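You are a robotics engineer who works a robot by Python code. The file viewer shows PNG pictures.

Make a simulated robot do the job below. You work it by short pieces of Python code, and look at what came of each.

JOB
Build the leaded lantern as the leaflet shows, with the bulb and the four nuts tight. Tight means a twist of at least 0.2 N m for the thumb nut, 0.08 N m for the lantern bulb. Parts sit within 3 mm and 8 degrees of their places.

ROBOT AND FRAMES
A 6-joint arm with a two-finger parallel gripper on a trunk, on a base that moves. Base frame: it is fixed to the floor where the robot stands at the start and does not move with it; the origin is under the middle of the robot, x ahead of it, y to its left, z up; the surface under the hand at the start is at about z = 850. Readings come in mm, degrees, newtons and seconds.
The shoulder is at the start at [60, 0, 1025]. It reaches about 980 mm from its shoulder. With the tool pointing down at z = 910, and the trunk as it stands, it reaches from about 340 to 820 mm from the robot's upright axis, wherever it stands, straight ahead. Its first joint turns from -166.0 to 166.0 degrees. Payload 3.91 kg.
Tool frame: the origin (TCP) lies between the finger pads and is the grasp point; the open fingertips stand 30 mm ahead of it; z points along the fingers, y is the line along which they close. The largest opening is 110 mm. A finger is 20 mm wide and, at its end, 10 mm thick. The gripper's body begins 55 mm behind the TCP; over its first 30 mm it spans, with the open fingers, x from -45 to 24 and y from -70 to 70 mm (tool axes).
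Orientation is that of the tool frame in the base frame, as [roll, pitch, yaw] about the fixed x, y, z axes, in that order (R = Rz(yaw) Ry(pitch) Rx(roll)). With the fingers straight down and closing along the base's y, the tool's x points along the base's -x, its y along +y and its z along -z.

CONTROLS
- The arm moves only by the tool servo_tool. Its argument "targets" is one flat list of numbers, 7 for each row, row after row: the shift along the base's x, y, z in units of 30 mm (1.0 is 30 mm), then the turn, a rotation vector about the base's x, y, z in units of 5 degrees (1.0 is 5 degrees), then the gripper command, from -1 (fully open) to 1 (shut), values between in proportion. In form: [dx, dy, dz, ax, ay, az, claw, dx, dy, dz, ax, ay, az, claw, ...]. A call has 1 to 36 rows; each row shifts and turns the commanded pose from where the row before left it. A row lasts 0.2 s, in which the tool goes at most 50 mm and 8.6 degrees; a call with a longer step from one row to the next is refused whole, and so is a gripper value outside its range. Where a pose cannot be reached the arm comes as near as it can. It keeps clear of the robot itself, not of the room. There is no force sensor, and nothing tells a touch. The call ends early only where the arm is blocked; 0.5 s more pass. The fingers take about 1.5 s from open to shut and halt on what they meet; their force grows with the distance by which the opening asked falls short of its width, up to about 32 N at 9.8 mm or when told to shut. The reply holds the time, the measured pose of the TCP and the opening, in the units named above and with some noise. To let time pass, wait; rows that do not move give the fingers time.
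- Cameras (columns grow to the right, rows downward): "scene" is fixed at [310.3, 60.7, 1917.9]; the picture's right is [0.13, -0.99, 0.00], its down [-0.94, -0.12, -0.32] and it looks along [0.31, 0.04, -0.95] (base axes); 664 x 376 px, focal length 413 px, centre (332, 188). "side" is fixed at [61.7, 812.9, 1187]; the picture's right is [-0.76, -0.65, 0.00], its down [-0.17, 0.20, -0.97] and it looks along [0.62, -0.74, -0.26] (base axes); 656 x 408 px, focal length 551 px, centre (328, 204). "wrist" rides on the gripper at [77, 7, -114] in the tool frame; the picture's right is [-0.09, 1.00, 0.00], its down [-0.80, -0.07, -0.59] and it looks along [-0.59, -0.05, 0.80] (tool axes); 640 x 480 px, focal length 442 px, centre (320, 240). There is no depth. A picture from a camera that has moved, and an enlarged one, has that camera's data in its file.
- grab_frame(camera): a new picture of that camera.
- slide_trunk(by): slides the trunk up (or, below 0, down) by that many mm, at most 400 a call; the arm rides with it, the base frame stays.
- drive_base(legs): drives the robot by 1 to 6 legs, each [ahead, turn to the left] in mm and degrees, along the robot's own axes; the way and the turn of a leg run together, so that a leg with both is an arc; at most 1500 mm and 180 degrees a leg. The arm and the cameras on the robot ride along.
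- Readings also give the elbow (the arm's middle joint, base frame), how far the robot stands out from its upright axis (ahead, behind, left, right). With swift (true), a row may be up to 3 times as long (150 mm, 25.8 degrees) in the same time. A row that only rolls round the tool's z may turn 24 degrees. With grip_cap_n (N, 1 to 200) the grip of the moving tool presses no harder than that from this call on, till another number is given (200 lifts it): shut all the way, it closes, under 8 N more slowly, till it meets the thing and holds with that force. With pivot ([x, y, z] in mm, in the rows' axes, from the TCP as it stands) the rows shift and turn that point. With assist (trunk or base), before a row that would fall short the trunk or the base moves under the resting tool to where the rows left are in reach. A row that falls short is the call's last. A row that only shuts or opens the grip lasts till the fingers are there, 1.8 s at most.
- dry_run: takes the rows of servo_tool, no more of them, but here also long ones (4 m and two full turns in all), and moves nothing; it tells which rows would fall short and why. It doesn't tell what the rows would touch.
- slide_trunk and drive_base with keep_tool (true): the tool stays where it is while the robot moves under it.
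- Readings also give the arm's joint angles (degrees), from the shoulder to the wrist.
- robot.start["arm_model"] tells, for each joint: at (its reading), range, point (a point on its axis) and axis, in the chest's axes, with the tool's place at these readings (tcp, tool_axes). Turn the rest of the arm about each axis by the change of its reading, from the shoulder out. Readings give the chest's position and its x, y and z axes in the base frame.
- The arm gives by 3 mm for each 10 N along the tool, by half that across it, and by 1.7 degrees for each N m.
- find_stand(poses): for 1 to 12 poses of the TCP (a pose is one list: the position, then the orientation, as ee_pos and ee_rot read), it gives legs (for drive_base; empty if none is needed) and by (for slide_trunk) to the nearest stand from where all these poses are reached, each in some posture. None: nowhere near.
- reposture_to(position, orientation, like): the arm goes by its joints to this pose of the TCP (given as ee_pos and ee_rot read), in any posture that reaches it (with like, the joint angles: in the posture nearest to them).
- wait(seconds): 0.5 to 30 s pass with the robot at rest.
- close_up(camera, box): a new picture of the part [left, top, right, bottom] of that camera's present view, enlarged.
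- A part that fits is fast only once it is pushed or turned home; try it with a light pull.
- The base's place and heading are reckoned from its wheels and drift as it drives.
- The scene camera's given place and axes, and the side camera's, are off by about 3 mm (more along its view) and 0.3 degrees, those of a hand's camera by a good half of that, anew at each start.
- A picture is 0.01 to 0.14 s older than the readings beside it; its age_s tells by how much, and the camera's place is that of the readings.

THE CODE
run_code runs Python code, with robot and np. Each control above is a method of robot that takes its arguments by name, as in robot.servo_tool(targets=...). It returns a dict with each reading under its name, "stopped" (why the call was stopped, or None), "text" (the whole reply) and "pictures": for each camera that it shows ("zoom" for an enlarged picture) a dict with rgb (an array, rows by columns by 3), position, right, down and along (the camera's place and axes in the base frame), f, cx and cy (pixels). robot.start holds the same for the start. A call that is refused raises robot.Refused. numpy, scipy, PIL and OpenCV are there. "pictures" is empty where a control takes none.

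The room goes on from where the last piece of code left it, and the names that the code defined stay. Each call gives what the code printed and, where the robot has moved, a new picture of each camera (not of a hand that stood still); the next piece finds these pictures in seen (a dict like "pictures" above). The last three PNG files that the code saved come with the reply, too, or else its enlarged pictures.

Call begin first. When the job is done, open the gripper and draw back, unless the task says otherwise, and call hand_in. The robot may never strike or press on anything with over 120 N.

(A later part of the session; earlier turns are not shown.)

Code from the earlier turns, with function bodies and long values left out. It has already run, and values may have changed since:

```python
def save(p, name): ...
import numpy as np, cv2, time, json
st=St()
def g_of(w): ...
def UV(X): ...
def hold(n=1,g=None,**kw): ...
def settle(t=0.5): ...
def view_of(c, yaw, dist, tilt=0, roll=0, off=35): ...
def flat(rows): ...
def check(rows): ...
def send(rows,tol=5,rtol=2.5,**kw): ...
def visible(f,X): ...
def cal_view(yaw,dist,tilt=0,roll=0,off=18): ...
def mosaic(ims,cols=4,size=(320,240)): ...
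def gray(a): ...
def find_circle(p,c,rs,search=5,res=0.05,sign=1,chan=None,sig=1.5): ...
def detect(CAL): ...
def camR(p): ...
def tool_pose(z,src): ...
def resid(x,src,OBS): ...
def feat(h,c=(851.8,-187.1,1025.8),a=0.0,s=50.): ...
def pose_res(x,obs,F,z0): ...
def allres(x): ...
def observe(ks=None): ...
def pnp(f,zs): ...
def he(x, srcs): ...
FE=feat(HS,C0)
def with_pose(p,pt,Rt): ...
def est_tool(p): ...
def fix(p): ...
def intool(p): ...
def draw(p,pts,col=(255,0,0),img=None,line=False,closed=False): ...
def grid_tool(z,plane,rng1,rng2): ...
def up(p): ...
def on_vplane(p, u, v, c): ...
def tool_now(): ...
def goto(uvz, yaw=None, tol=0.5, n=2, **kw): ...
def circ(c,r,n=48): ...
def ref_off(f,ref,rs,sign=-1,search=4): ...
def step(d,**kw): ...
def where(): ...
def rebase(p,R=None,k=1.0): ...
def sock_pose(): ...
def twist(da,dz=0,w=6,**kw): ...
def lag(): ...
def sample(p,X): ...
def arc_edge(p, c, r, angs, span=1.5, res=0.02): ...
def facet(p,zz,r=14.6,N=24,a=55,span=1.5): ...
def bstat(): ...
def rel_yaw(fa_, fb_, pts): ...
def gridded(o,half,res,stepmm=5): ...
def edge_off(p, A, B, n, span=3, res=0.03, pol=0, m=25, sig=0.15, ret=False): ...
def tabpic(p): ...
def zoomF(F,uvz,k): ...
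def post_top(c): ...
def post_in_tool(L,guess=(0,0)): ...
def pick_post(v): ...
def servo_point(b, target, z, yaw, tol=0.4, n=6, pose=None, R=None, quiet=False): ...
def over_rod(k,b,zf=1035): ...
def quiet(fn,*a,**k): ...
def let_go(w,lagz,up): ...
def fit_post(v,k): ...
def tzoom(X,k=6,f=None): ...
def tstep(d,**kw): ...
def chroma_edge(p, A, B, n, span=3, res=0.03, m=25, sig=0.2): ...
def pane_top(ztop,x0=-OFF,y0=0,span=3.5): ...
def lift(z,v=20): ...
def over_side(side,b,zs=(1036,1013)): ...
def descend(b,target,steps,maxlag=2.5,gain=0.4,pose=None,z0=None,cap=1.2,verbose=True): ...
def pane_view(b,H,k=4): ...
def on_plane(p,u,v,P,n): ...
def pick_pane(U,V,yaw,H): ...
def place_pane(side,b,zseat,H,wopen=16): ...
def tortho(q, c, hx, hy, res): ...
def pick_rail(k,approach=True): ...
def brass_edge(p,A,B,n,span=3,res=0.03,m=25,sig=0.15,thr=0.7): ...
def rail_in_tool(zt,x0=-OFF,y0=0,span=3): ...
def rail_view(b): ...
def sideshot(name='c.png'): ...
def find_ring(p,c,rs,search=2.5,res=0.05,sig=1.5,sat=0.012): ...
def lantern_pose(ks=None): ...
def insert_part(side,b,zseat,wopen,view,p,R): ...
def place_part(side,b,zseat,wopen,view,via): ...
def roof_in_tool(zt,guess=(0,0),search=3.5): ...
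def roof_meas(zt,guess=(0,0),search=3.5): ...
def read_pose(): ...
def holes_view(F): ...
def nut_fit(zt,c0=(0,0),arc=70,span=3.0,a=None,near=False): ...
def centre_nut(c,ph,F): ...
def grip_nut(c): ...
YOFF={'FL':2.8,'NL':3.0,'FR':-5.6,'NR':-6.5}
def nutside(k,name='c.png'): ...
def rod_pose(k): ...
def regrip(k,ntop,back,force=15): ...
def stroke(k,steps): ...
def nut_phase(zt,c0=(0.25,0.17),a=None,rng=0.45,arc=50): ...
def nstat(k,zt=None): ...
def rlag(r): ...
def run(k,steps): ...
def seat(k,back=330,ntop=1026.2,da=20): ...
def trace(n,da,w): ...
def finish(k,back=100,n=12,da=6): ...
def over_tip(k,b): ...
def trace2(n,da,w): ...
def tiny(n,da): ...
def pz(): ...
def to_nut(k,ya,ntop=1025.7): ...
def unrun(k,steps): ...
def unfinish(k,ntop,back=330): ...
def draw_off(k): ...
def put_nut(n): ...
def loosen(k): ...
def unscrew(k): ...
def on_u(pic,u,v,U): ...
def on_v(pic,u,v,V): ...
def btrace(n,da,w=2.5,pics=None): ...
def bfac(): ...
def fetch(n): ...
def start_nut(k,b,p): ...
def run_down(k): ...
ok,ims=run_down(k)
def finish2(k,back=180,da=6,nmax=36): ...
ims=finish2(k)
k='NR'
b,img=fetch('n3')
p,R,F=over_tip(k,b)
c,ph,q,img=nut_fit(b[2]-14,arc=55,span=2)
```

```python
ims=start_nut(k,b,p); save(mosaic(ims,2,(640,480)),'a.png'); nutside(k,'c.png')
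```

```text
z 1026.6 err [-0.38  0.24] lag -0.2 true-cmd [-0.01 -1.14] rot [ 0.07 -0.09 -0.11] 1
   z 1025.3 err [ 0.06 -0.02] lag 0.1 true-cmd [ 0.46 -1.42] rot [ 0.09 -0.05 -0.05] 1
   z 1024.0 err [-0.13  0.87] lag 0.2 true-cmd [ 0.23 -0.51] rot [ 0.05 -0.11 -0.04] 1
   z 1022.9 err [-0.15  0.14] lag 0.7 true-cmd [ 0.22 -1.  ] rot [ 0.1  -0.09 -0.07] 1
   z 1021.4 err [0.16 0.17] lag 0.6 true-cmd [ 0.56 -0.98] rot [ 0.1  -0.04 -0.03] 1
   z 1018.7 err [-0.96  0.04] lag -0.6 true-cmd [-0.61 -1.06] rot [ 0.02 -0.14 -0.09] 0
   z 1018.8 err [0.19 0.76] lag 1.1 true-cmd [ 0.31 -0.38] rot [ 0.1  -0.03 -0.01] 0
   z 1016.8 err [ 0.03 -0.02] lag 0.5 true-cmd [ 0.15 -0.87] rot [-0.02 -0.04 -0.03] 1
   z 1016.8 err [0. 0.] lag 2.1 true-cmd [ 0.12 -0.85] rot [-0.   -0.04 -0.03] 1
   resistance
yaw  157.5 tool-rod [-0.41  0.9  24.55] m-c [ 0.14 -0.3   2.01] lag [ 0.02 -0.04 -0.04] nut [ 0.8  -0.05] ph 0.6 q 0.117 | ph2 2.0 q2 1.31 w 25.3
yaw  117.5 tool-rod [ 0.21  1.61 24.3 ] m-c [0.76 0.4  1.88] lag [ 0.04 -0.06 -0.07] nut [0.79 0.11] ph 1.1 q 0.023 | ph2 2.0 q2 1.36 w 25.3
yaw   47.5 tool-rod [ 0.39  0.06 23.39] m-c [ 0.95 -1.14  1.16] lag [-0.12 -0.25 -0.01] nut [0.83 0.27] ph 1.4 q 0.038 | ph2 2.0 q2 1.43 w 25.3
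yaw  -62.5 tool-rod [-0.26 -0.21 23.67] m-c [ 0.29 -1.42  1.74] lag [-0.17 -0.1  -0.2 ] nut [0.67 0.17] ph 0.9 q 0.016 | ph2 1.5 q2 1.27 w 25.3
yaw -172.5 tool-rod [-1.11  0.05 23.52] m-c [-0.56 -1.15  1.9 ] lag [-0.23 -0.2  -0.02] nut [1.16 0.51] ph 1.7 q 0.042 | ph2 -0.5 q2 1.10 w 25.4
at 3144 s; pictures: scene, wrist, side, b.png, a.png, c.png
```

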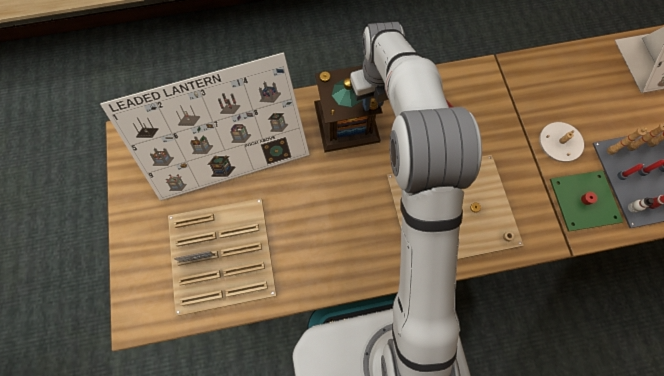

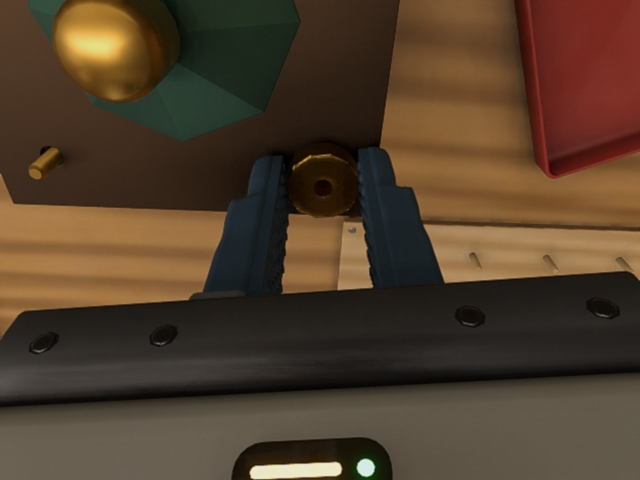

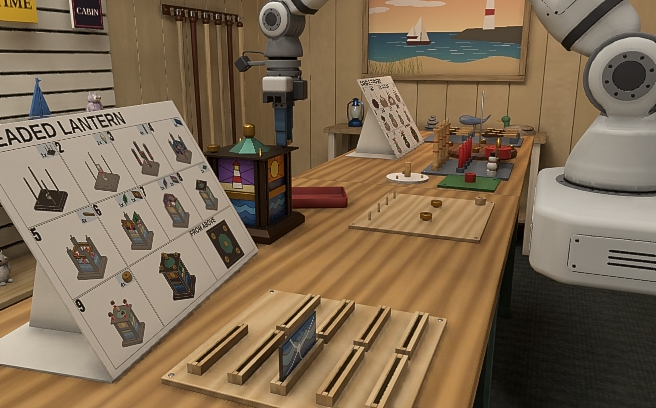

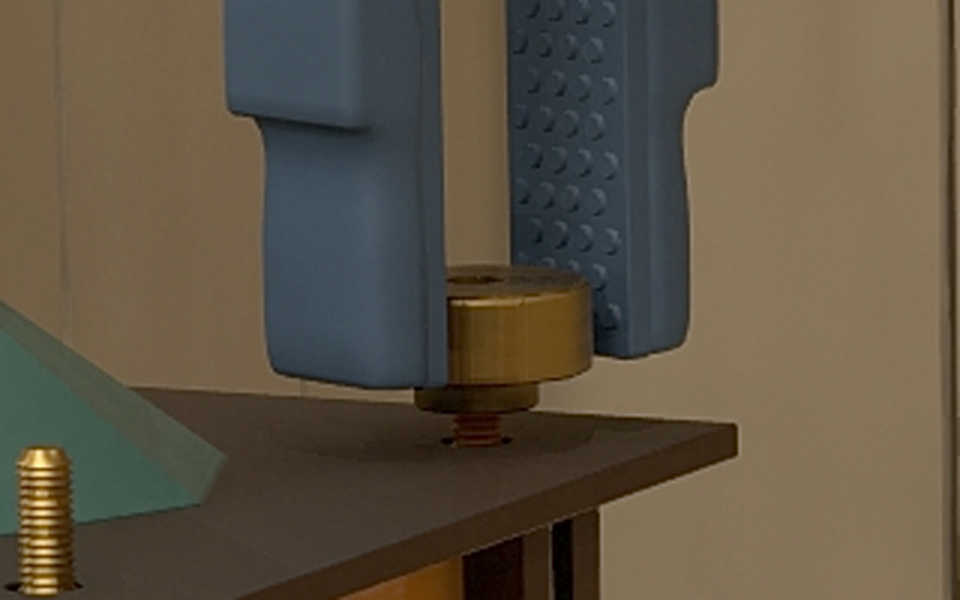

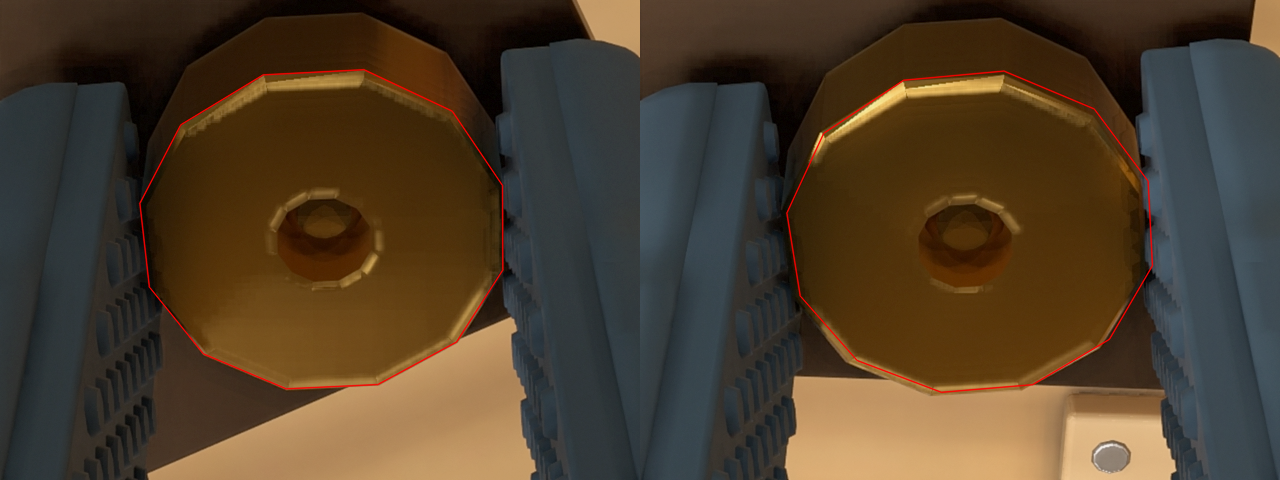

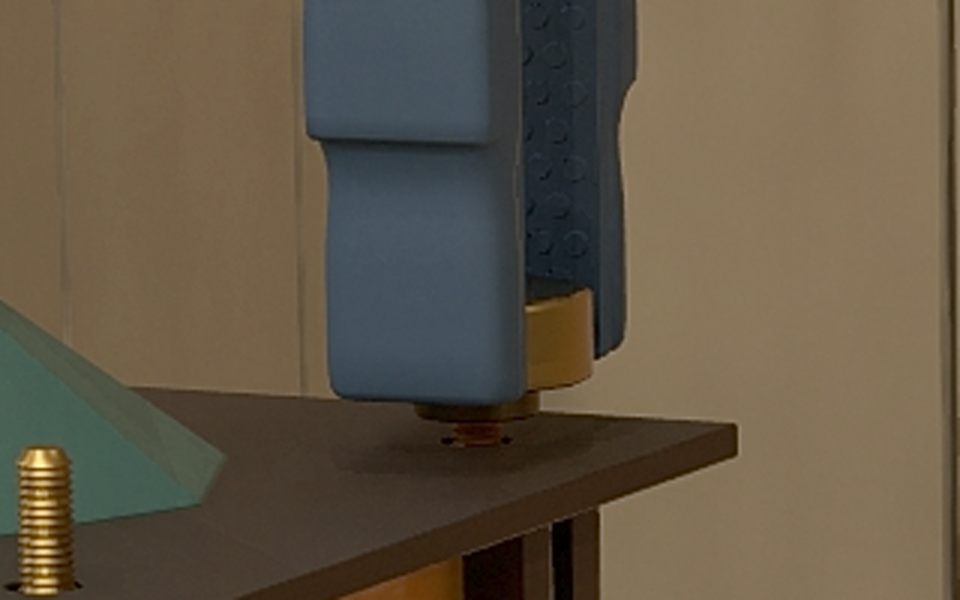

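```python
ok,ims=run_down(k); print(ok); save(mosaic(ims[-8:]),'a.png'); nutside(k,'c.png')
```

```text
yaw  157.5 tool-rod [-0.29  0.19 21.41] m-c [ 0.22 -0.36  0.16] lag [-0.22 -0.05 -0.24] nut [-0.41 -0.14] ph 1.3 q 0.107 | ph2 3.0 q2 1.32 w 24.1
yaw   -7.5 tool-rod [-0.48 -0.53 20.62] m-c [ 0.04 -1.08 -0.18] lag [-0.12 -0.    0.02] nut [-0.77  0.11] ph 4.8 q 0.037 | ph2 5.5 q2 1.30 w 23.6
yaw -172.5 tool-rod [ 0.35  0.74 20.77] m-c [0.86 0.19 0.43] lag [-0.12 -0.41 -0.46] nut [-0.07  0.53] ph 6.1 q 0.241 | ph2 5.5 q2 1.26 w 23.6

yaw  157.5 tool-rod [ 0.43 -0.18 21.6 ] m-c [-0.01 -0.77  0.89] lag [ 0.2   0.07 -0.34] nut [ 0.28 -0.48] ph 5.5 q 0.167 | ph2 5.5 q2 1.28 w 25.0
yaw   -7.5 tool-rod [ 0.9  -0.71 20.73] m-c [ 0.46 -1.3   0.48] lag [ 0.04  0.26 -0.39] nut [-0.4   0.11] ph 3.9 q 0.029 | ph2 5.0 q2 1.25 w 24.5
yaw -172.5 tool-rod [-0.35  0.02 20.34] m-c [-0.79 -0.57  0.54] lag [-0.1  -0.   -0.62] nut [1.16 0.71] ph -7.9 q 0.032 | ph2 -7.5 q2 1.20 w 23.5

yaw  157.5 tool-rod [-0.28 -0.17 20.65] m-c [-0.45 -0.12 -0.07] lag [-0.1   0.01 -0.38] nut [ 0.08 -0.71] ph -12.8 q 0.202 | ph2 -6.5 q2 1.31 w 25.0
yaw   -7.5 tool-rod [ 0.19  0.32 20.16] m-c [ 0.02  0.37 -0.1 ] lag [ 0.25  0.22 -0.31] nut [-0.1   0.13] ph -9.4 q 0.036 | ph2 -8.0 q2 1.32 w 25.0
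yaw -172.5 tool-rod [ 0.27  0.65 19.95] m-c [0.1  0.7  0.15] lag [-0.06  0.15 -0.6 ] nut [0.7  0.72] ph -11.6 q 0.034 | ph2 -11.0 q2 1.12 w 24.5

yaw  157.5 tool-rod [ 0.68  0.57 18.76] m-c [0.14 1.03 0.  ] lag [-0.21  0.08 -0.61] nut [ 0.17 -0.32] ph -12.5 q 0.023 | ph2 -11.5 q2 1.29 w 24.8
yaw  137.5 tool-rod [ 0.91  0.71 19.05] m-c [0.38 1.17 0.34] lag [-0.11  0.13 -0.14] nut [-0.51 -0.17] ph -14.5 q 0.092 | ph2 -12.0 q2 1.27 w 24.8
yaw  117.5 tool-rod [ 1.26 -0.23 19.25] m-c [0.73 0.23 0.58] lag [-0.03  0.26 -0.47] nut [-0.58 -0.  ] ph -12.9 q 0.016 | ph2 -12.0 q2 1.34 w 24.8
yaw   97.5 tool-rod [ 0.75  0.01 18.85] m-c [0.22 0.47 0.23] lag [-0.06  0.07 -0.26] nut [-0.63  0.14] ph -12.1 q 0.019 | ph2 -11.5 q2 1.28 w 24.8
yaw   77.5 tool-rod [ 1.01 -0.55 18.85] m-c [ 0.47 -0.09  0.28] lag [-0.03  0.11 -0.48] nut [-0.61  0.2 ] ph -12.2 q 0.012 | ph2 -12.0 q2 1.28 w 24.8
yaw   57.5 tool-rod [ 0.85 -0.02 18.83] m-c [0.31 0.45 0.3 ] lag [ 0.04  0.13 -0.49] nut [-0.57  0.26] ph -12.1 q 0.022 | ph2 -12.5 q2 1.44 w 24.8
yaw   37.5 tool-rod [ 0.56 -0.41 18.69] m-c [0.02 0.05 0.2 ] lag [ 0.12  0.06 -0.38] nut [-0.52  0.26] ph -12.9 q 0.046 | ph2 -12.0 q2 1.37 w 24.8
yaw   17.5 tool-rod [ 0.49  0.38 18.89] m-c [-0.04  0.84  0.45] lag [ 0.13  0.08 -0.53] nut [-0.41  0.15] ph -13.0 q 0.017 | ph2 -12.0 q2 1.37 w 24.8
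yaw   -2.5 tool-rod [ 0.94  0.08 19.36] m-c [0.4  0.54 0.96] lag [ 0.12  0.13 -0.34] nut [-0.42  0.14] ph -13.1 q 0.041 | ph2 -12.5 q2 1.30 w 24.8
yaw  -22.5 tool-rod [ 1.51 -0.48 18.68] m-c [ 0.98 -0.02  0.32] lag [ 0.07 -0.12 -0.45] nut [1.21 0.19] ph 5.9 q 0.073 | ph2 6.0 q2 1.17 w 24.5
yaw  -42.5 tool-rod [-0.47 -0.05 18.55] m-c [-1.01  0.42  0.24] lag [ 0.09  0.23 -0.51] nut [-0.02 -0.66] ph -7.4 q 0.264 | ph2 -7.0 q2 1.27 w 23.2
slips after 200
True
at 3241 s; pictures: scene, wrist, side, a.png, c.png
```

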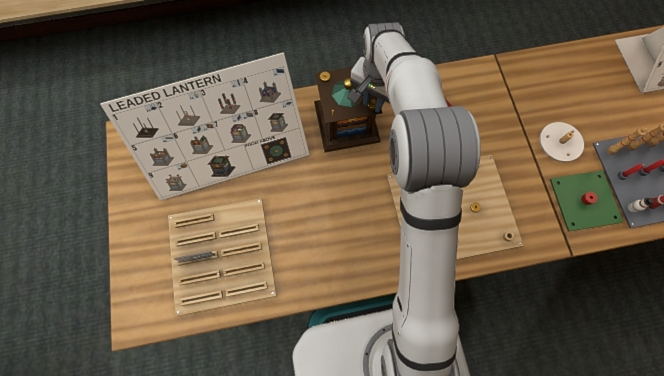

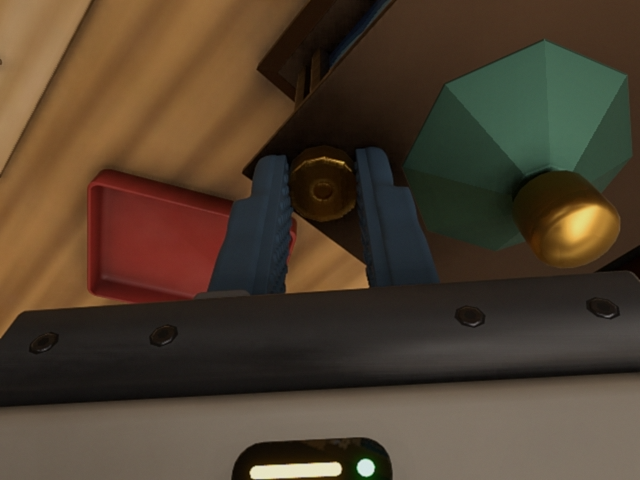

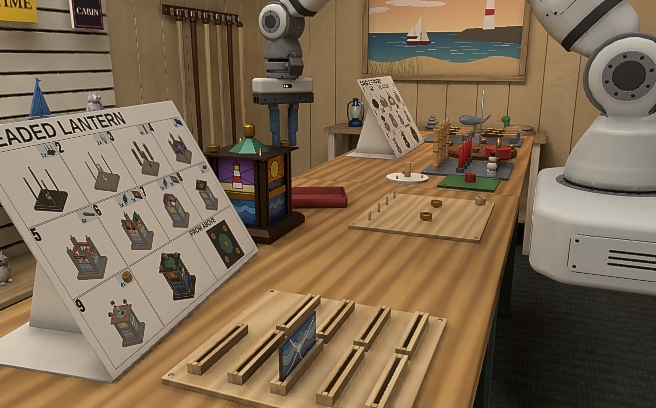

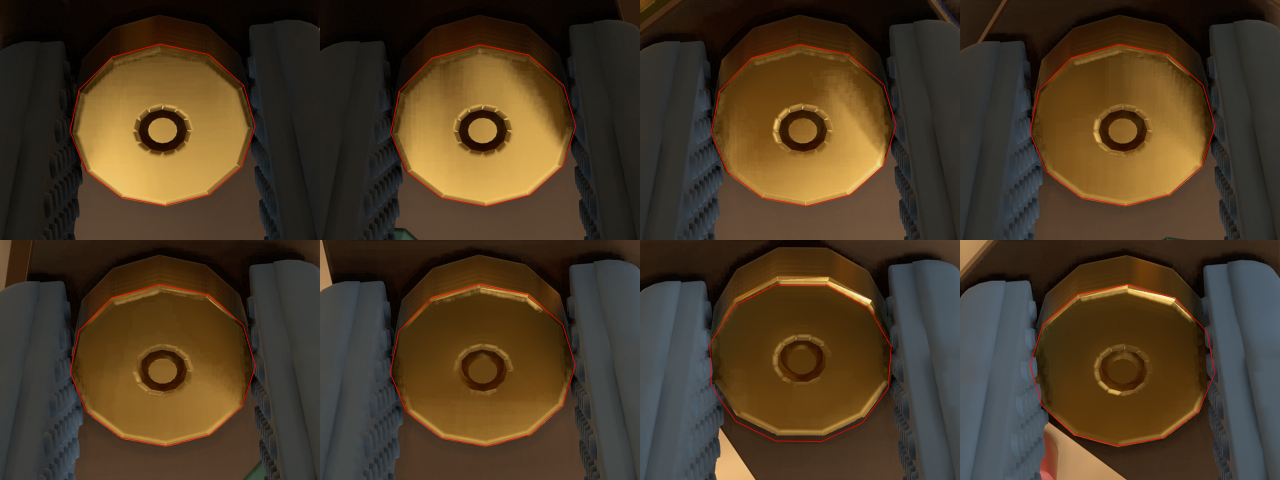

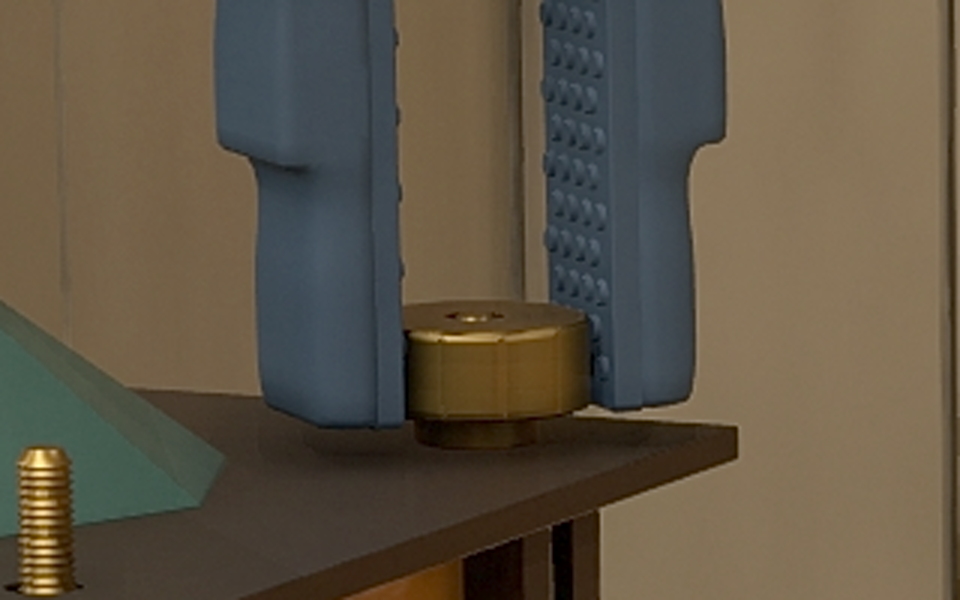

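```python
ims=finish2(k,nmax=48); save(mosaic(ims),'a.png'); nutside(k,'c.png')
```

```text
yaw  137.5 tool-rod [ 0.13  0.63 18.18] m-c [-0.01  0.76 -0.23] lag [-0.08  0.09 -0.56] nut [-0.47 -0.16] ph -9.7 q 0.087 | ph2 -7.5 q2 1.30 w 23.2
yaw  -12.5 tool-rod [ 0.06 -0.74 18.6 ] m-c [-0.09 -0.61  0.4 ] lag [ 0.03 -0.2  -0.07] nut [0.35 0.21] ph -9.1 q 0.041 | ph2 -7.5 q2 1.34 w 24.5
width  [23.2 23.2 23.2 23.2 23.2 23.2 23.2 23.2 23.2 23.2 23.2 23.2 23.2 23.2 23.2 23.6 24.4 24.8 24.8 24.7 23.9 23.2 23.3 24.  24.5]
torque [ 0.24  0.21  0.3   0.15  0.36  0.27  0.18  0.24  0.24  0.26  0.2   0.23  0.41  0.38  0.38  0.53  0.41  0.38  0.2   0.17 -0.04  0.08  0.64  0.37  0.37] baseline sd 0.07 cams 2
at 3311 s; pictures: scene, wrist, side, a.png, c.png
```

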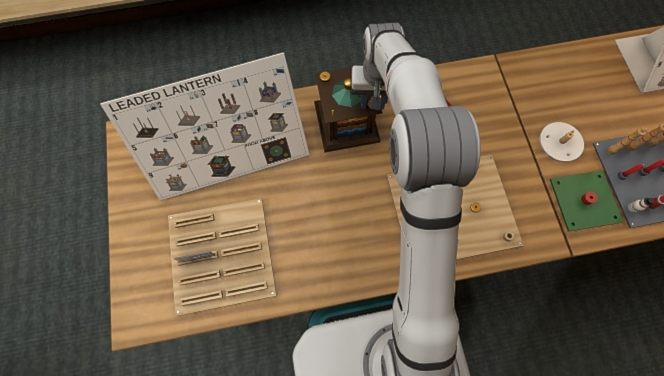

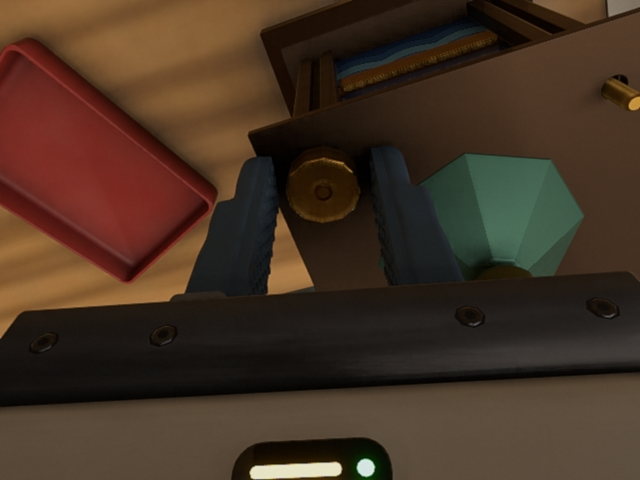

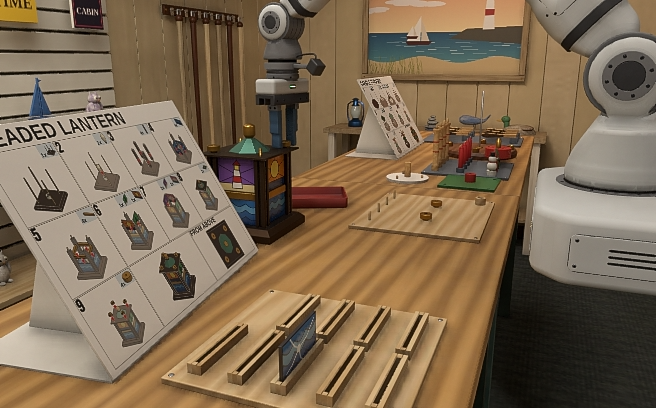

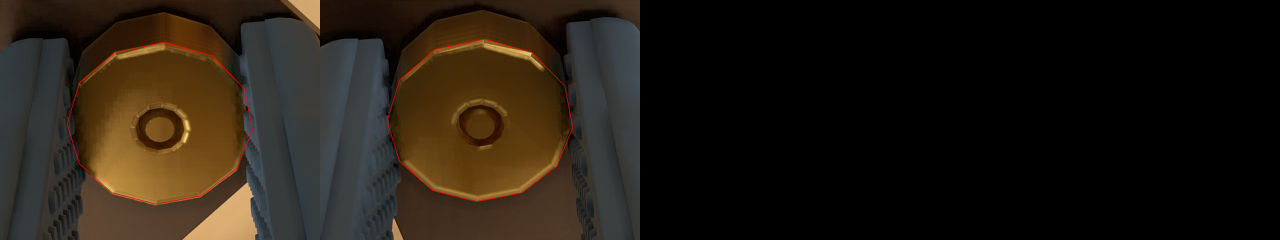

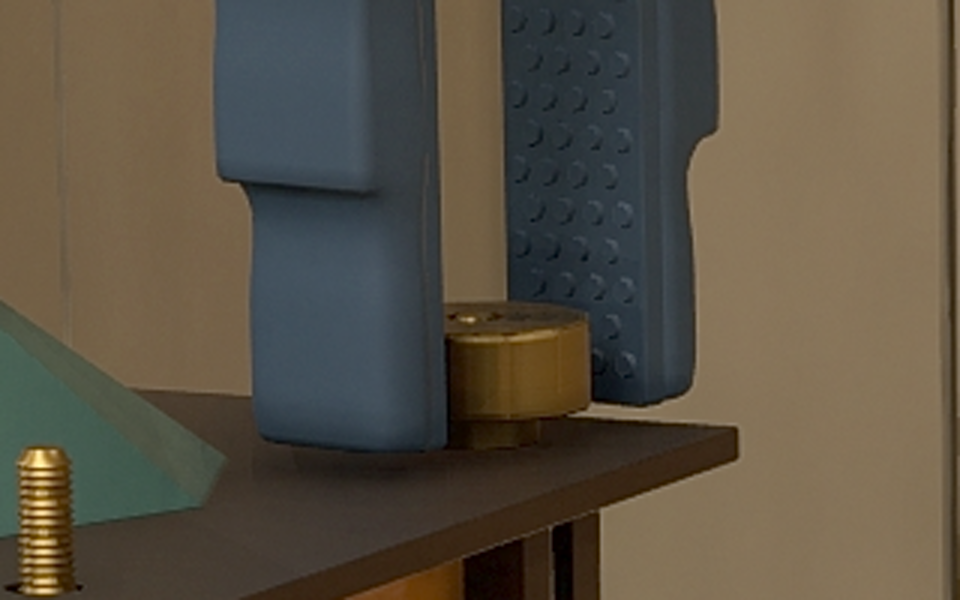

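```python
k='FR'; b,img=fetch('n2'); save(img,'b.png'); print(b)
p,R,F=over_tip(k,b); nutside(k,'c.png'); c,ph,q,img=nut_phase(b[2]-14,b[:2]); print(c,ph,q); save(img,'a.png')
```

```text
[ 0.48 -0.23 53.85] -8.32141663275977 0.022944999164708157
  nut [-1.76  0.77 20.72] ph -0.4 q 0.015
  nut [ 0.01  0.2  19.99] ph -0.5 q 0.011
  held nut [-0.26  0.13 20.14] ph 0.1 q 0.014 w 25.2
[ 0.07  0.13 33.54]
  pnp [('FL', 0.99), ('FR', 0.68)] res 0.01 true [ 900.37 -238.86 1089.06] read [ 899.97 -237.77 1089.58] true-cmd [-0.54  0.38 -0.48] [ 0.09 -0.25 -0.31]
  pnp [('FL', 0.99)] res 0.00 true [ 901.1  -239.12 1063.19] read [ 901.27 -239.26 1063.  ] true-cmd [ 0.18  0.12 -0.35] [ 0.13 -0.25 -0.38]
   point [ 901.26 -239.19 1029.65] err [0.33 0.2  0.15]
[0.22 0.13] 0.0 1.289391336408686
at 3340 s; pictures: scene, wrist, side, b.png, c.png, a.png
```

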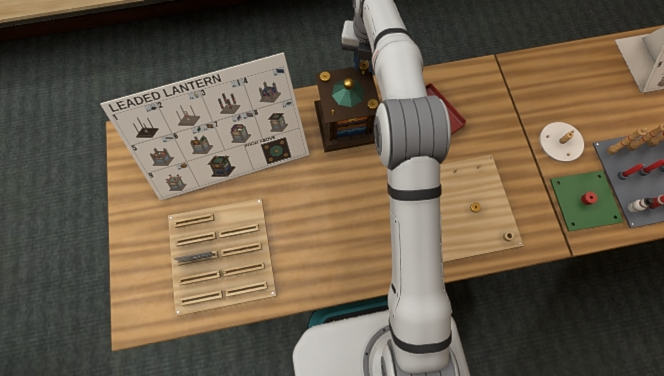

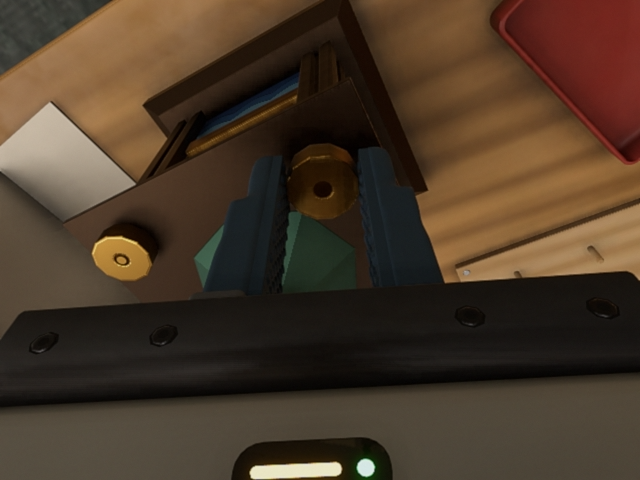

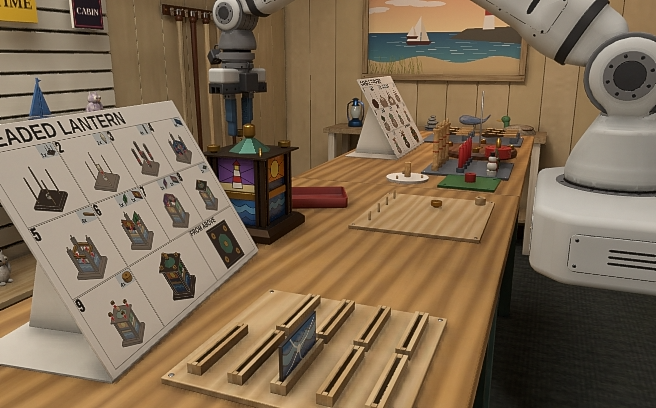

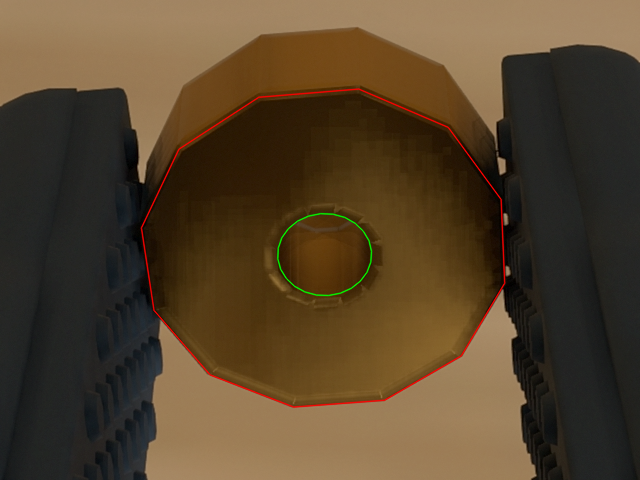

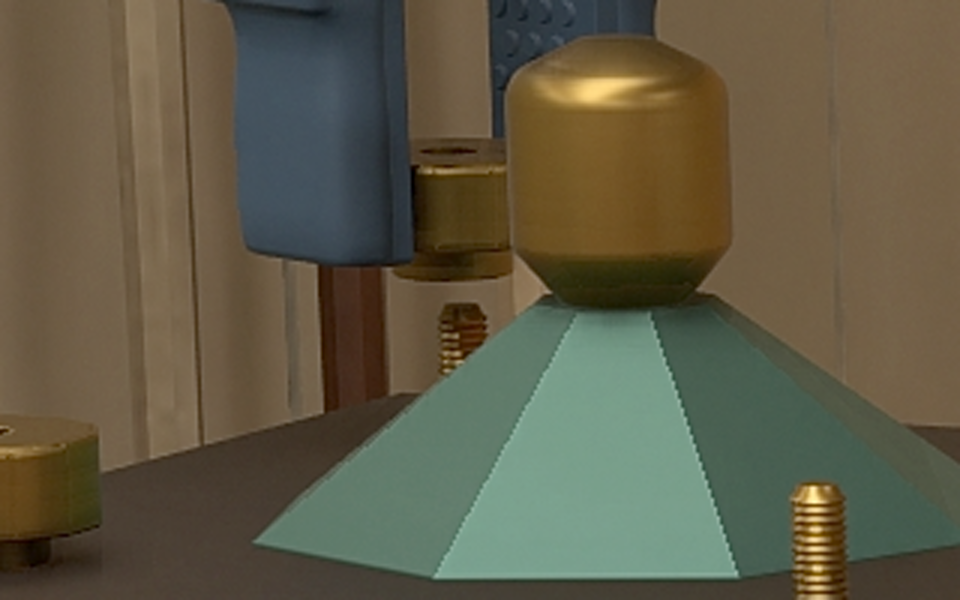

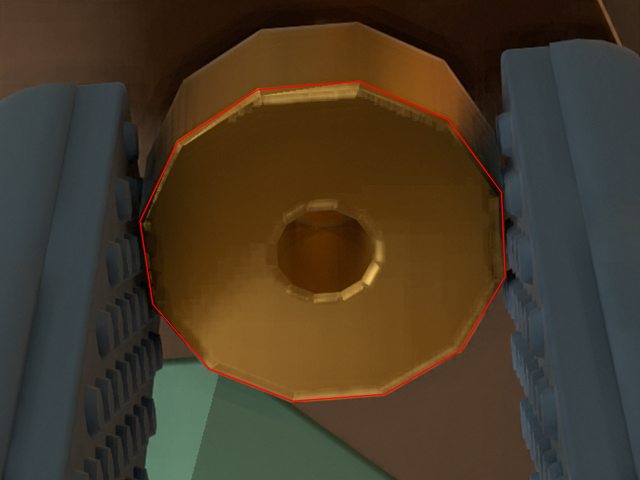

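```python
b=np.array([0.7,0.13,32.6]); p,R,F=servo_point(b,FE[k],1029.5,st.yaw,tol=0.5,n=9); e=(p+UV(R@b))[:2]-FE[k][:2]; assert np.hypot(*e)<0.9
ims=start_nut(k,b,p); save(mosaic(ims,2,(640,480)),'a.png'); nutside(k,'c.png')
```

```text
pnp [('FL', 0.99)] res 0.00 true [ 901.14 -239.11 1063.18] read [ 901.28 -239.26 1063.  ] true-cmd [ 0.23  0.13 -0.36] [ 0.12 -0.25 -0.38]
   point [ 901.88 -239.42 1030.59] err [ 0.95 -0.03  1.09]
  pnp [('FL', 0.98)] res 0.00 true [ 900.27 -238.51 1062.51] read [ 900.07 -238.32 1062.75] true-cmd [ 0.17  0.7  -0.11] [ 0.07 -0.23 -0.36]
   point [ 901.01 -238.85 1029.91] err [0.08 0.53 0.41]
  pnp [('FL', 0.98)] res 0.00 true [ 900.3  -238.52 1062.48] read [ 900.07 -238.32 1062.75] true-cmd [0.27 1.14 0.21] [ 0.07 -0.23 -0.36]
   point [ 901.04 -238.87 1029.89] err [0.11 0.52 0.39]
  pnp [('FL', 0.98)] res 0.00 true [ 900.38 -239.5  1061.86] read [ 900.68 -239.38 1061.82] true-cmd [ 0.44  0.6  -0.08] [ 0.1  -0.23 -0.37]
   point [ 901.12 -239.83 1029.26] err [ 0.19 -0.45 -0.24]
   z 1026.4 err [-0.75  0.07] lag -0.4 true-cmd [-0.49  0.95] rot [ 0.15 -0.21 -0.4 ] 1
   z 1025.1 err [-0.46  0.01] lag -0.2 true-cmd [-0.45  0.95] rot [ 0.05 -0.25 -0.41] 1
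   z 1023.8 err [ 0.08 -0.28] lag 0.0 true-cmd [-0.05  0.59] rot [ 0.16 -0.25 -0.36] 1
   z 1022.4 err [-0.6  -0.44] lag 0.1 true-cmd [-0.8   0.44] rot [ 0.15 -0.38 -0.41] 1
   z 1020.9 err [-0.81 -0.04] lag 0.1 true-cmd [-1.09  0.8 ] rot [-0.01 -0.19  0.05] 1
   z 1019.6 err [-0.31 -0.36] lag 0.4 true-cmd [-0.62  0.45] rot [ 0.02 -0.15  0.13] 1
   z 1018.5 err [-0.04 -0.33] lag 0.7 true-cmd [-0.39  0.48] rot [ 0.03 -0.22  0.11] 0
   z 1016.6 err [-0.23  0.14] lag 0.3 true-cmd [-0.62  0.94] rot [ 0.06 -0.29  0.07] 1
   z 1016.5 err [-0.19  0.1 ] lag 1.7 true-cmd [-0.61  0.91] rot [ 0.03 -0.35  0.06] 1
   z 1016.5 err [-0.19  0.1 ] lag 3.2 true-cmd [-0.63  0.91] rot [ 0.03 -0.4   0.06] 1
   resistance
yaw  158.4 tool-rod [-1.    1.03 22.89] m-c [-0.62  1.48  2.44] lag [ 0.07 -0.39  0.04] nut [1.33 0.2 ] ph -0.4 q 0.032 | ph2 0.5 q2 1.41 w 25.2
yaw  118.4 tool-rod [-0.71  0.9  22.61] m-c [-0.32  1.35  2.26] lag [-0.11 -0.41  0.14] nut [1.04 0.05] ph -1.2 q 0.014 | ph2 -0.5 q2 1.36 w 25.2
yaw   48.4 tool-rod [ 1.12  1.01 22.14] m-c [1.5  1.46 1.99] lag [ 0.01 -0.29 -0.13] nut [0.77 0.24] ph -2.2 q 0.032 | ph2 -0.5 q2 1.42 w 25.1
yaw  -61.6 tool-rod [ 0.2  -1.28 21.58] m-c [ 0.59 -0.84  1.74] lag [ 0.04 -0.17 -0.23] nut [0.44 0.16] ph -3.7 q 0.033 | ph2 -2.5 q2 1.29 w 25.1
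yaw -171.6 tool-rod [ 0.13  0.04 21.48] m-c [0.51 0.49 1.94] lag [-0.19 -0.2  -0.48] nut [0.31 0.13] ph -3.4 q 0.048 | ph2 -3.0 q2 1.31 w 25.1
at 3367 s; pictures: scene, wrist, side, b.png, a.png, c.png
```

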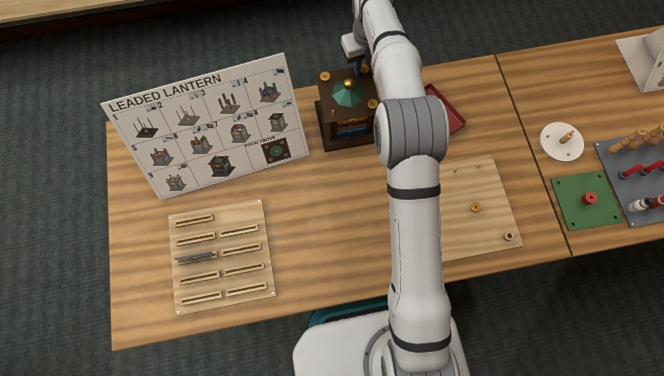

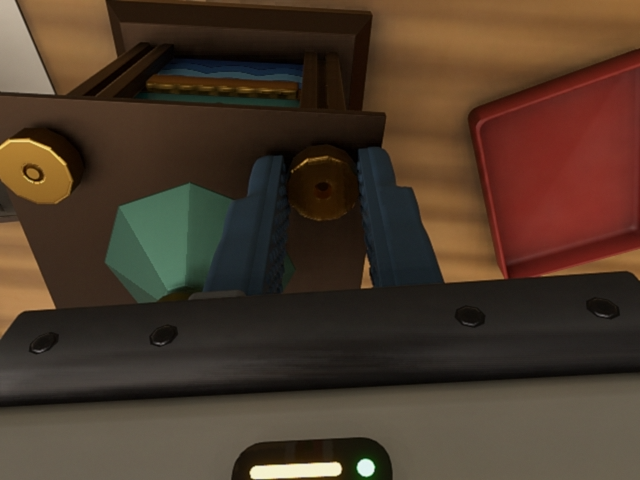

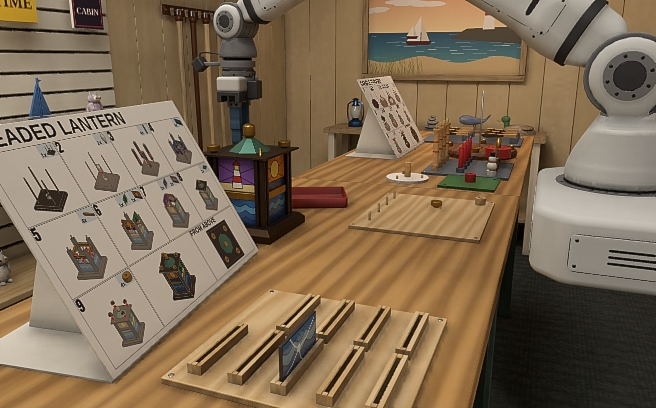

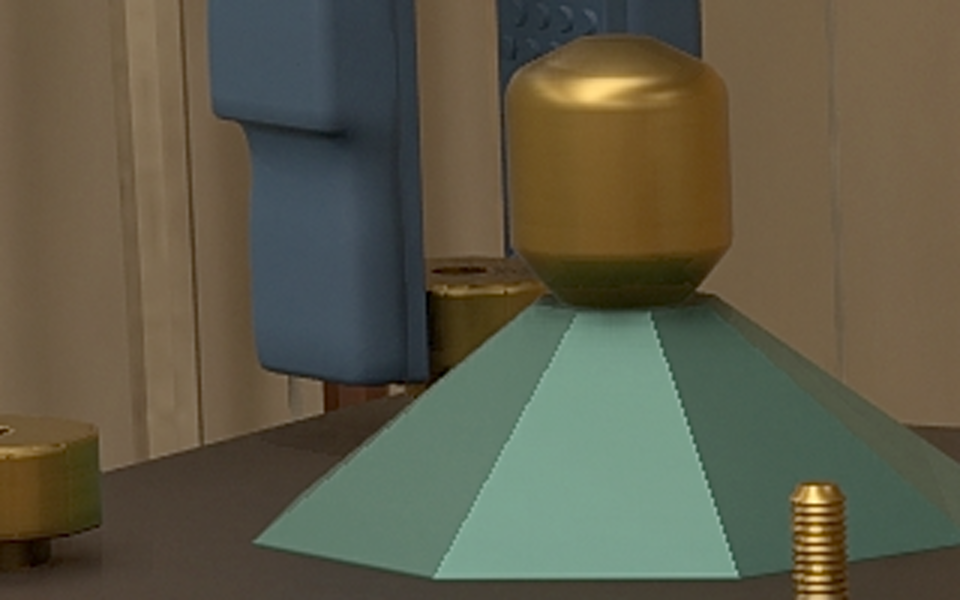

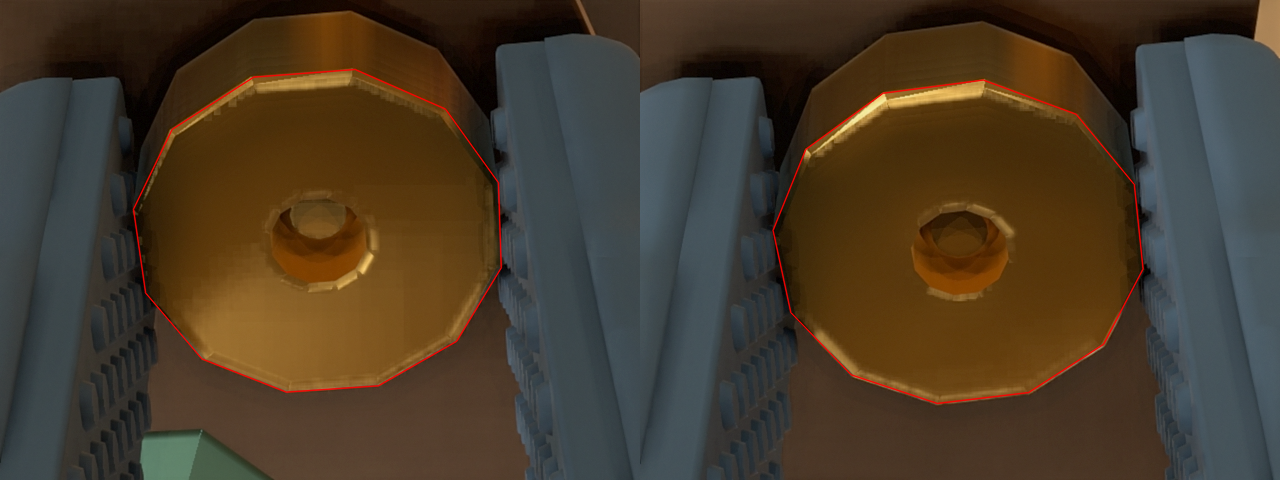

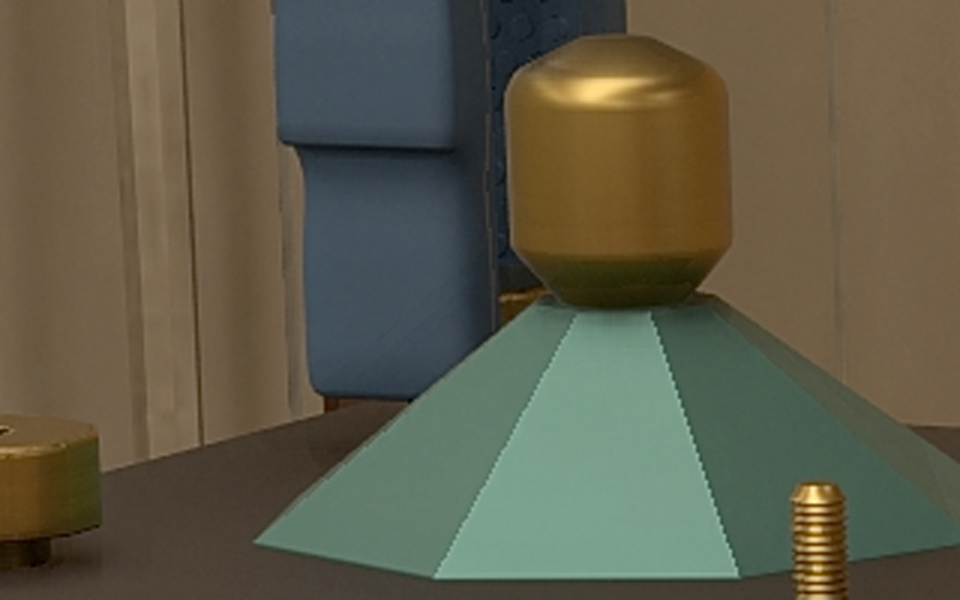

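```python
ok,ims=run_down(k); print(ok); save(mosaic(ims[-8:]),'b.png')
ims=finish2(k,nmax=48); save(mosaic(ims),'a.png'); nutside(k,'c.png')
```

```text
yaw  158.4 tool-rod [-0.2  -0.04 23.56] m-c [-0.99  0.14  1.31] lag [-0.07 -0.17 -0.18] nut [-0.52  0.16] ph -3.1 q 0.027 | ph2 -2.5 q2 1.41 w 24.7
yaw   -6.6 tool-rod [-0.38 -0.18 22.75] m-c [-1.16  0.    0.96] lag [ 0.14  0.34 -0.09] nut [-0.57  0.15] ph -2.9 q 0.035 | ph2 -2.0 q2 1.28 w 24.7
yaw -171.6 tool-rod [ 0.17 -1.22 22.23] m-c [-0.61 -1.04  0.9 ] lag [ 0.2  -0.07 -0.18] nut [-0.4  0.1] ph -1.4 q 0.047 | ph2 -1.0 q2 1.32 w 24.3

yaw  158.4 tool-rod [-0.39 -0.3  22.41] m-c [-0.63 -0.26  1.17] lag [ 0.14 -0.13 -0.41] nut [0.14 0.18] ph -2.4 q 0.027 | ph2 -1.5 q2 1.36 w 24.0
yaw   -6.6 tool-rod [-0.49 -0.94 21.44] m-c [-0.73 -0.9   0.66] lag [ 0.03  0.16 -0.3 ] nut [-0.39  0.2 ] ph -7.7 q 0.040 | ph2 -6.5 q2 1.27 w 23.1
yaw -171.6 tool-rod [-0.18  0.25 20.78] m-c [-0.42  0.29  0.46] lag [ 0.14  0.01 -0.55] nut [-0.33  0.14] ph -7.7 q 0.041 | ph2 -7.0 q2 1.29 w 23.1

yaw  158.4 tool-rod [-0.41 -0.21 20.56] m-c [-0.21 -0.2   1.18] lag [ 0.11  0.2  -0.61] nut [-0.33  0.15] ph -8.3 q 0.029 | ph2 -7.5 q2 1.39 w 24.8
yaw   -6.6 tool-rod [-0.43 -0.52 19.47] m-c [-0.23 -0.51  0.55] lag [ 0.16 -0.09 -0.34] nut [-0.66  0.14] ph -10.3 q 0.041 | ph2 -9.0 q2 1.26 w 24.7
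yaw -171.6 tool-rod [-0.11 -0.06 19.27] m-c [ 0.09 -0.05  0.81] lag [-0.03 -0.19 -0.76] nut [-0.03  0.62] ph 11.2 q 0.130 | ph2 8.0 q2 1.28 w 23.4

yaw  158.4 tool-rod [-0.03 -0.4  20.16] m-c [ 0.43 -0.22  0.4 ] lag [-0.17  0.21 -0.62] nut [-0.24  0.14] ph 7.1 q 0.027 | ph2 8.0 q2 1.38 w 24.7
yaw  138.4 tool-rod [-0.43  0.29 19.43] m-c [ 0.03  0.47 -0.29] lag [-0.07  0.31 -0.41] nut [-0.39 -0.04] ph 6.4 q 0.031 | ph2 8.5 q2 1.42 w 24.7
yaw  118.4 tool-rod [ 0.06 -0.3  19.87] m-c [ 0.52 -0.12  0.2 ] lag [-0.08  0.07 -0.37] nut [-0.47  0.01] ph 7.2 q 0.014 | ph2 8.0 q2 1.38 w 24.6
yaw   98.4 tool-rod [-0.12 -0.1  19.93] m-c [0.34 0.08 0.31] lag [-0.09  0.07 -0.57] nut [-0.49  0.12] ph 7.7 q 0.015 | ph2 8.0 q2 1.32 w 24.6
yaw   78.4 tool-rod [ 0.18 -0.22 19.97] m-c [ 0.64 -0.04  0.39] lag [ 0.06  0.25 -0.66] nut [-0.47  0.23] ph 7.5 q 0.014 | ph2 8.5 q2 1.28 w 24.6
yaw   58.4 tool-rod [-0.16 -0.25 19.39] m-c [ 0.29 -0.07 -0.15] lag [ 0.07  0.17 -0.66] nut [-0.42  0.32] ph 7.5 q 0.019 | ph2 8.0 q2 1.39 w 24.6
yaw   38.4 tool-rod [-0.58 -1.09 19.92] m-c [-0.12 -0.91  0.42] lag [ 0.01  0.08 -0.79] nut [-0.29  0.24] ph 6.5 q 0.042 | ph2 8.0 q2 1.38 w 24.6
yaw   18.4 tool-rod [-0.13 -0.38 19.98] m-c [ 0.33 -0.2   0.53] lag [-0.02  0.05 -0.53] nut [-0.26  0.1 ] ph 6.9 q 0.033 | ph2 7.5 q2 1.34 w 24.6
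yaw   -1.6 tool-rod [-0.38 -0.14 19.81] m-c [0.08 0.04 0.4 ] lag [ 0.    0.14 -0.38] nut [-0.28  0.11] ph 6.4 q 0.050 | ph2 8.0 q2 1.29 w 24.6
yaw  -21.6 tool-rod [-0.9  -0.12 19.72] m-c [-0.44  0.06  0.36] lag [-0.03  0.12 -0.61] nut [-0.92  0.23] ph -6.6 q 0.123 | ph2 -3.5 q2 1.15 w 23.2
yaw  -41.6 tool-rod [-1.12 -0.12 20.23] m-c [-0.66  0.06  0.91] lag [ 0.29  0.07 -0.3 ] nut [ 0.05 -0.28] ph -6.7 q 0.055 | ph2 -6.0 q2 1.08 w 23.3
yaw  -61.6 tool-rod [-0.8   0.15 20.31] m-c [-0.35  0.32  1.04] lag [ 0.19  0.14 -0.35] nut [-0.63  0.18] ph -8.1 q 0.032 | ph2 -6.0 q2 1.22 w 23.3
yaw  -81.6 tool-rod [-0.54 -0.34 21.21] m-c [-0.09 -0.16  1.98] lag [ 0.27  0.12 -0.54] nut [-0.52  0.16] ph -8.7 q 0.051 | ph2 -8.5 q2 1.23 w 23.3
yaw -101.6 tool-rod [-0.41 -0.36 20.84] m-c [ 0.05 -0.18  1.66] lag [ 0.29  0.1  -0.6 ] nut [-0.47  0.2 ] ph -9.1 q 0.040 | ph2 -8.5 q2 1.23 w 23.3
yaw -121.6 tool-rod [-0.02 -0.11 21.48] m-c [0.44 0.07 2.34] lag [ 0.12  0.15 -0.46] nut [-0.39  0.2 ] ph -9.2 q 0.033 | ph2 -9.5 q2 1.21 w 23.3
yaw -141.6 tool-rod [-0.17  0.58 20.03] m-c [0.29 0.75 0.94] lag [ 0.17 -0.1  -0.34] nut [-0.37  0.17] ph -9.3 q 0.019 | ph2 -10.0 q2 1.22 w 23.3
yaw -161.6 tool-rod [-0.05 -0.1  19.9 ] m-c [0.41 0.07 0.86] lag [ 0.16 -0.16 -0.37] nut [0.18 0.69] ph -9.7 q 0.027 | ph2 -10.0 q2 1.19 w 23.1
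False
yaw   18.4 tool-rod [ 0.6  -0.15 18.55] m-c [ 0.72 -0.18 -0.22] lag [ 0.1   0.14 -0.76] nut [0.2  0.11] ph -11.0 q 0.041 | ph2 -9.5 q2 1.30 w 23.5
yaw  -89.6 tool-rod [-0.02 -0.33 19.99] m-c [ 0.1  -0.35  1.37] lag [-0.04  0.19 -0.3 ] nut [-0.06  0.19] ph -6.3 q 0.048 | ph2 -5.5 q2 1.21 w 24.6
width  [23.5 23.5 23.5 23.5 23.5 23.5 23.6 23.6 24.4 24.7 24.7 24.8 24.  23.3 23.3 23.4 24.  24.6]
torque [0.39 0.41 0.47 0.41 0.49 0.45 0.36 0.44 0.35 0.2  0.11 0.19 0.07 0.06 0.29 0.38 0.31 0.37] baseline sd 0.07 cams 2
at 3525 s; pictures: scene, wrist, side, b.png, a.png, c.png
```

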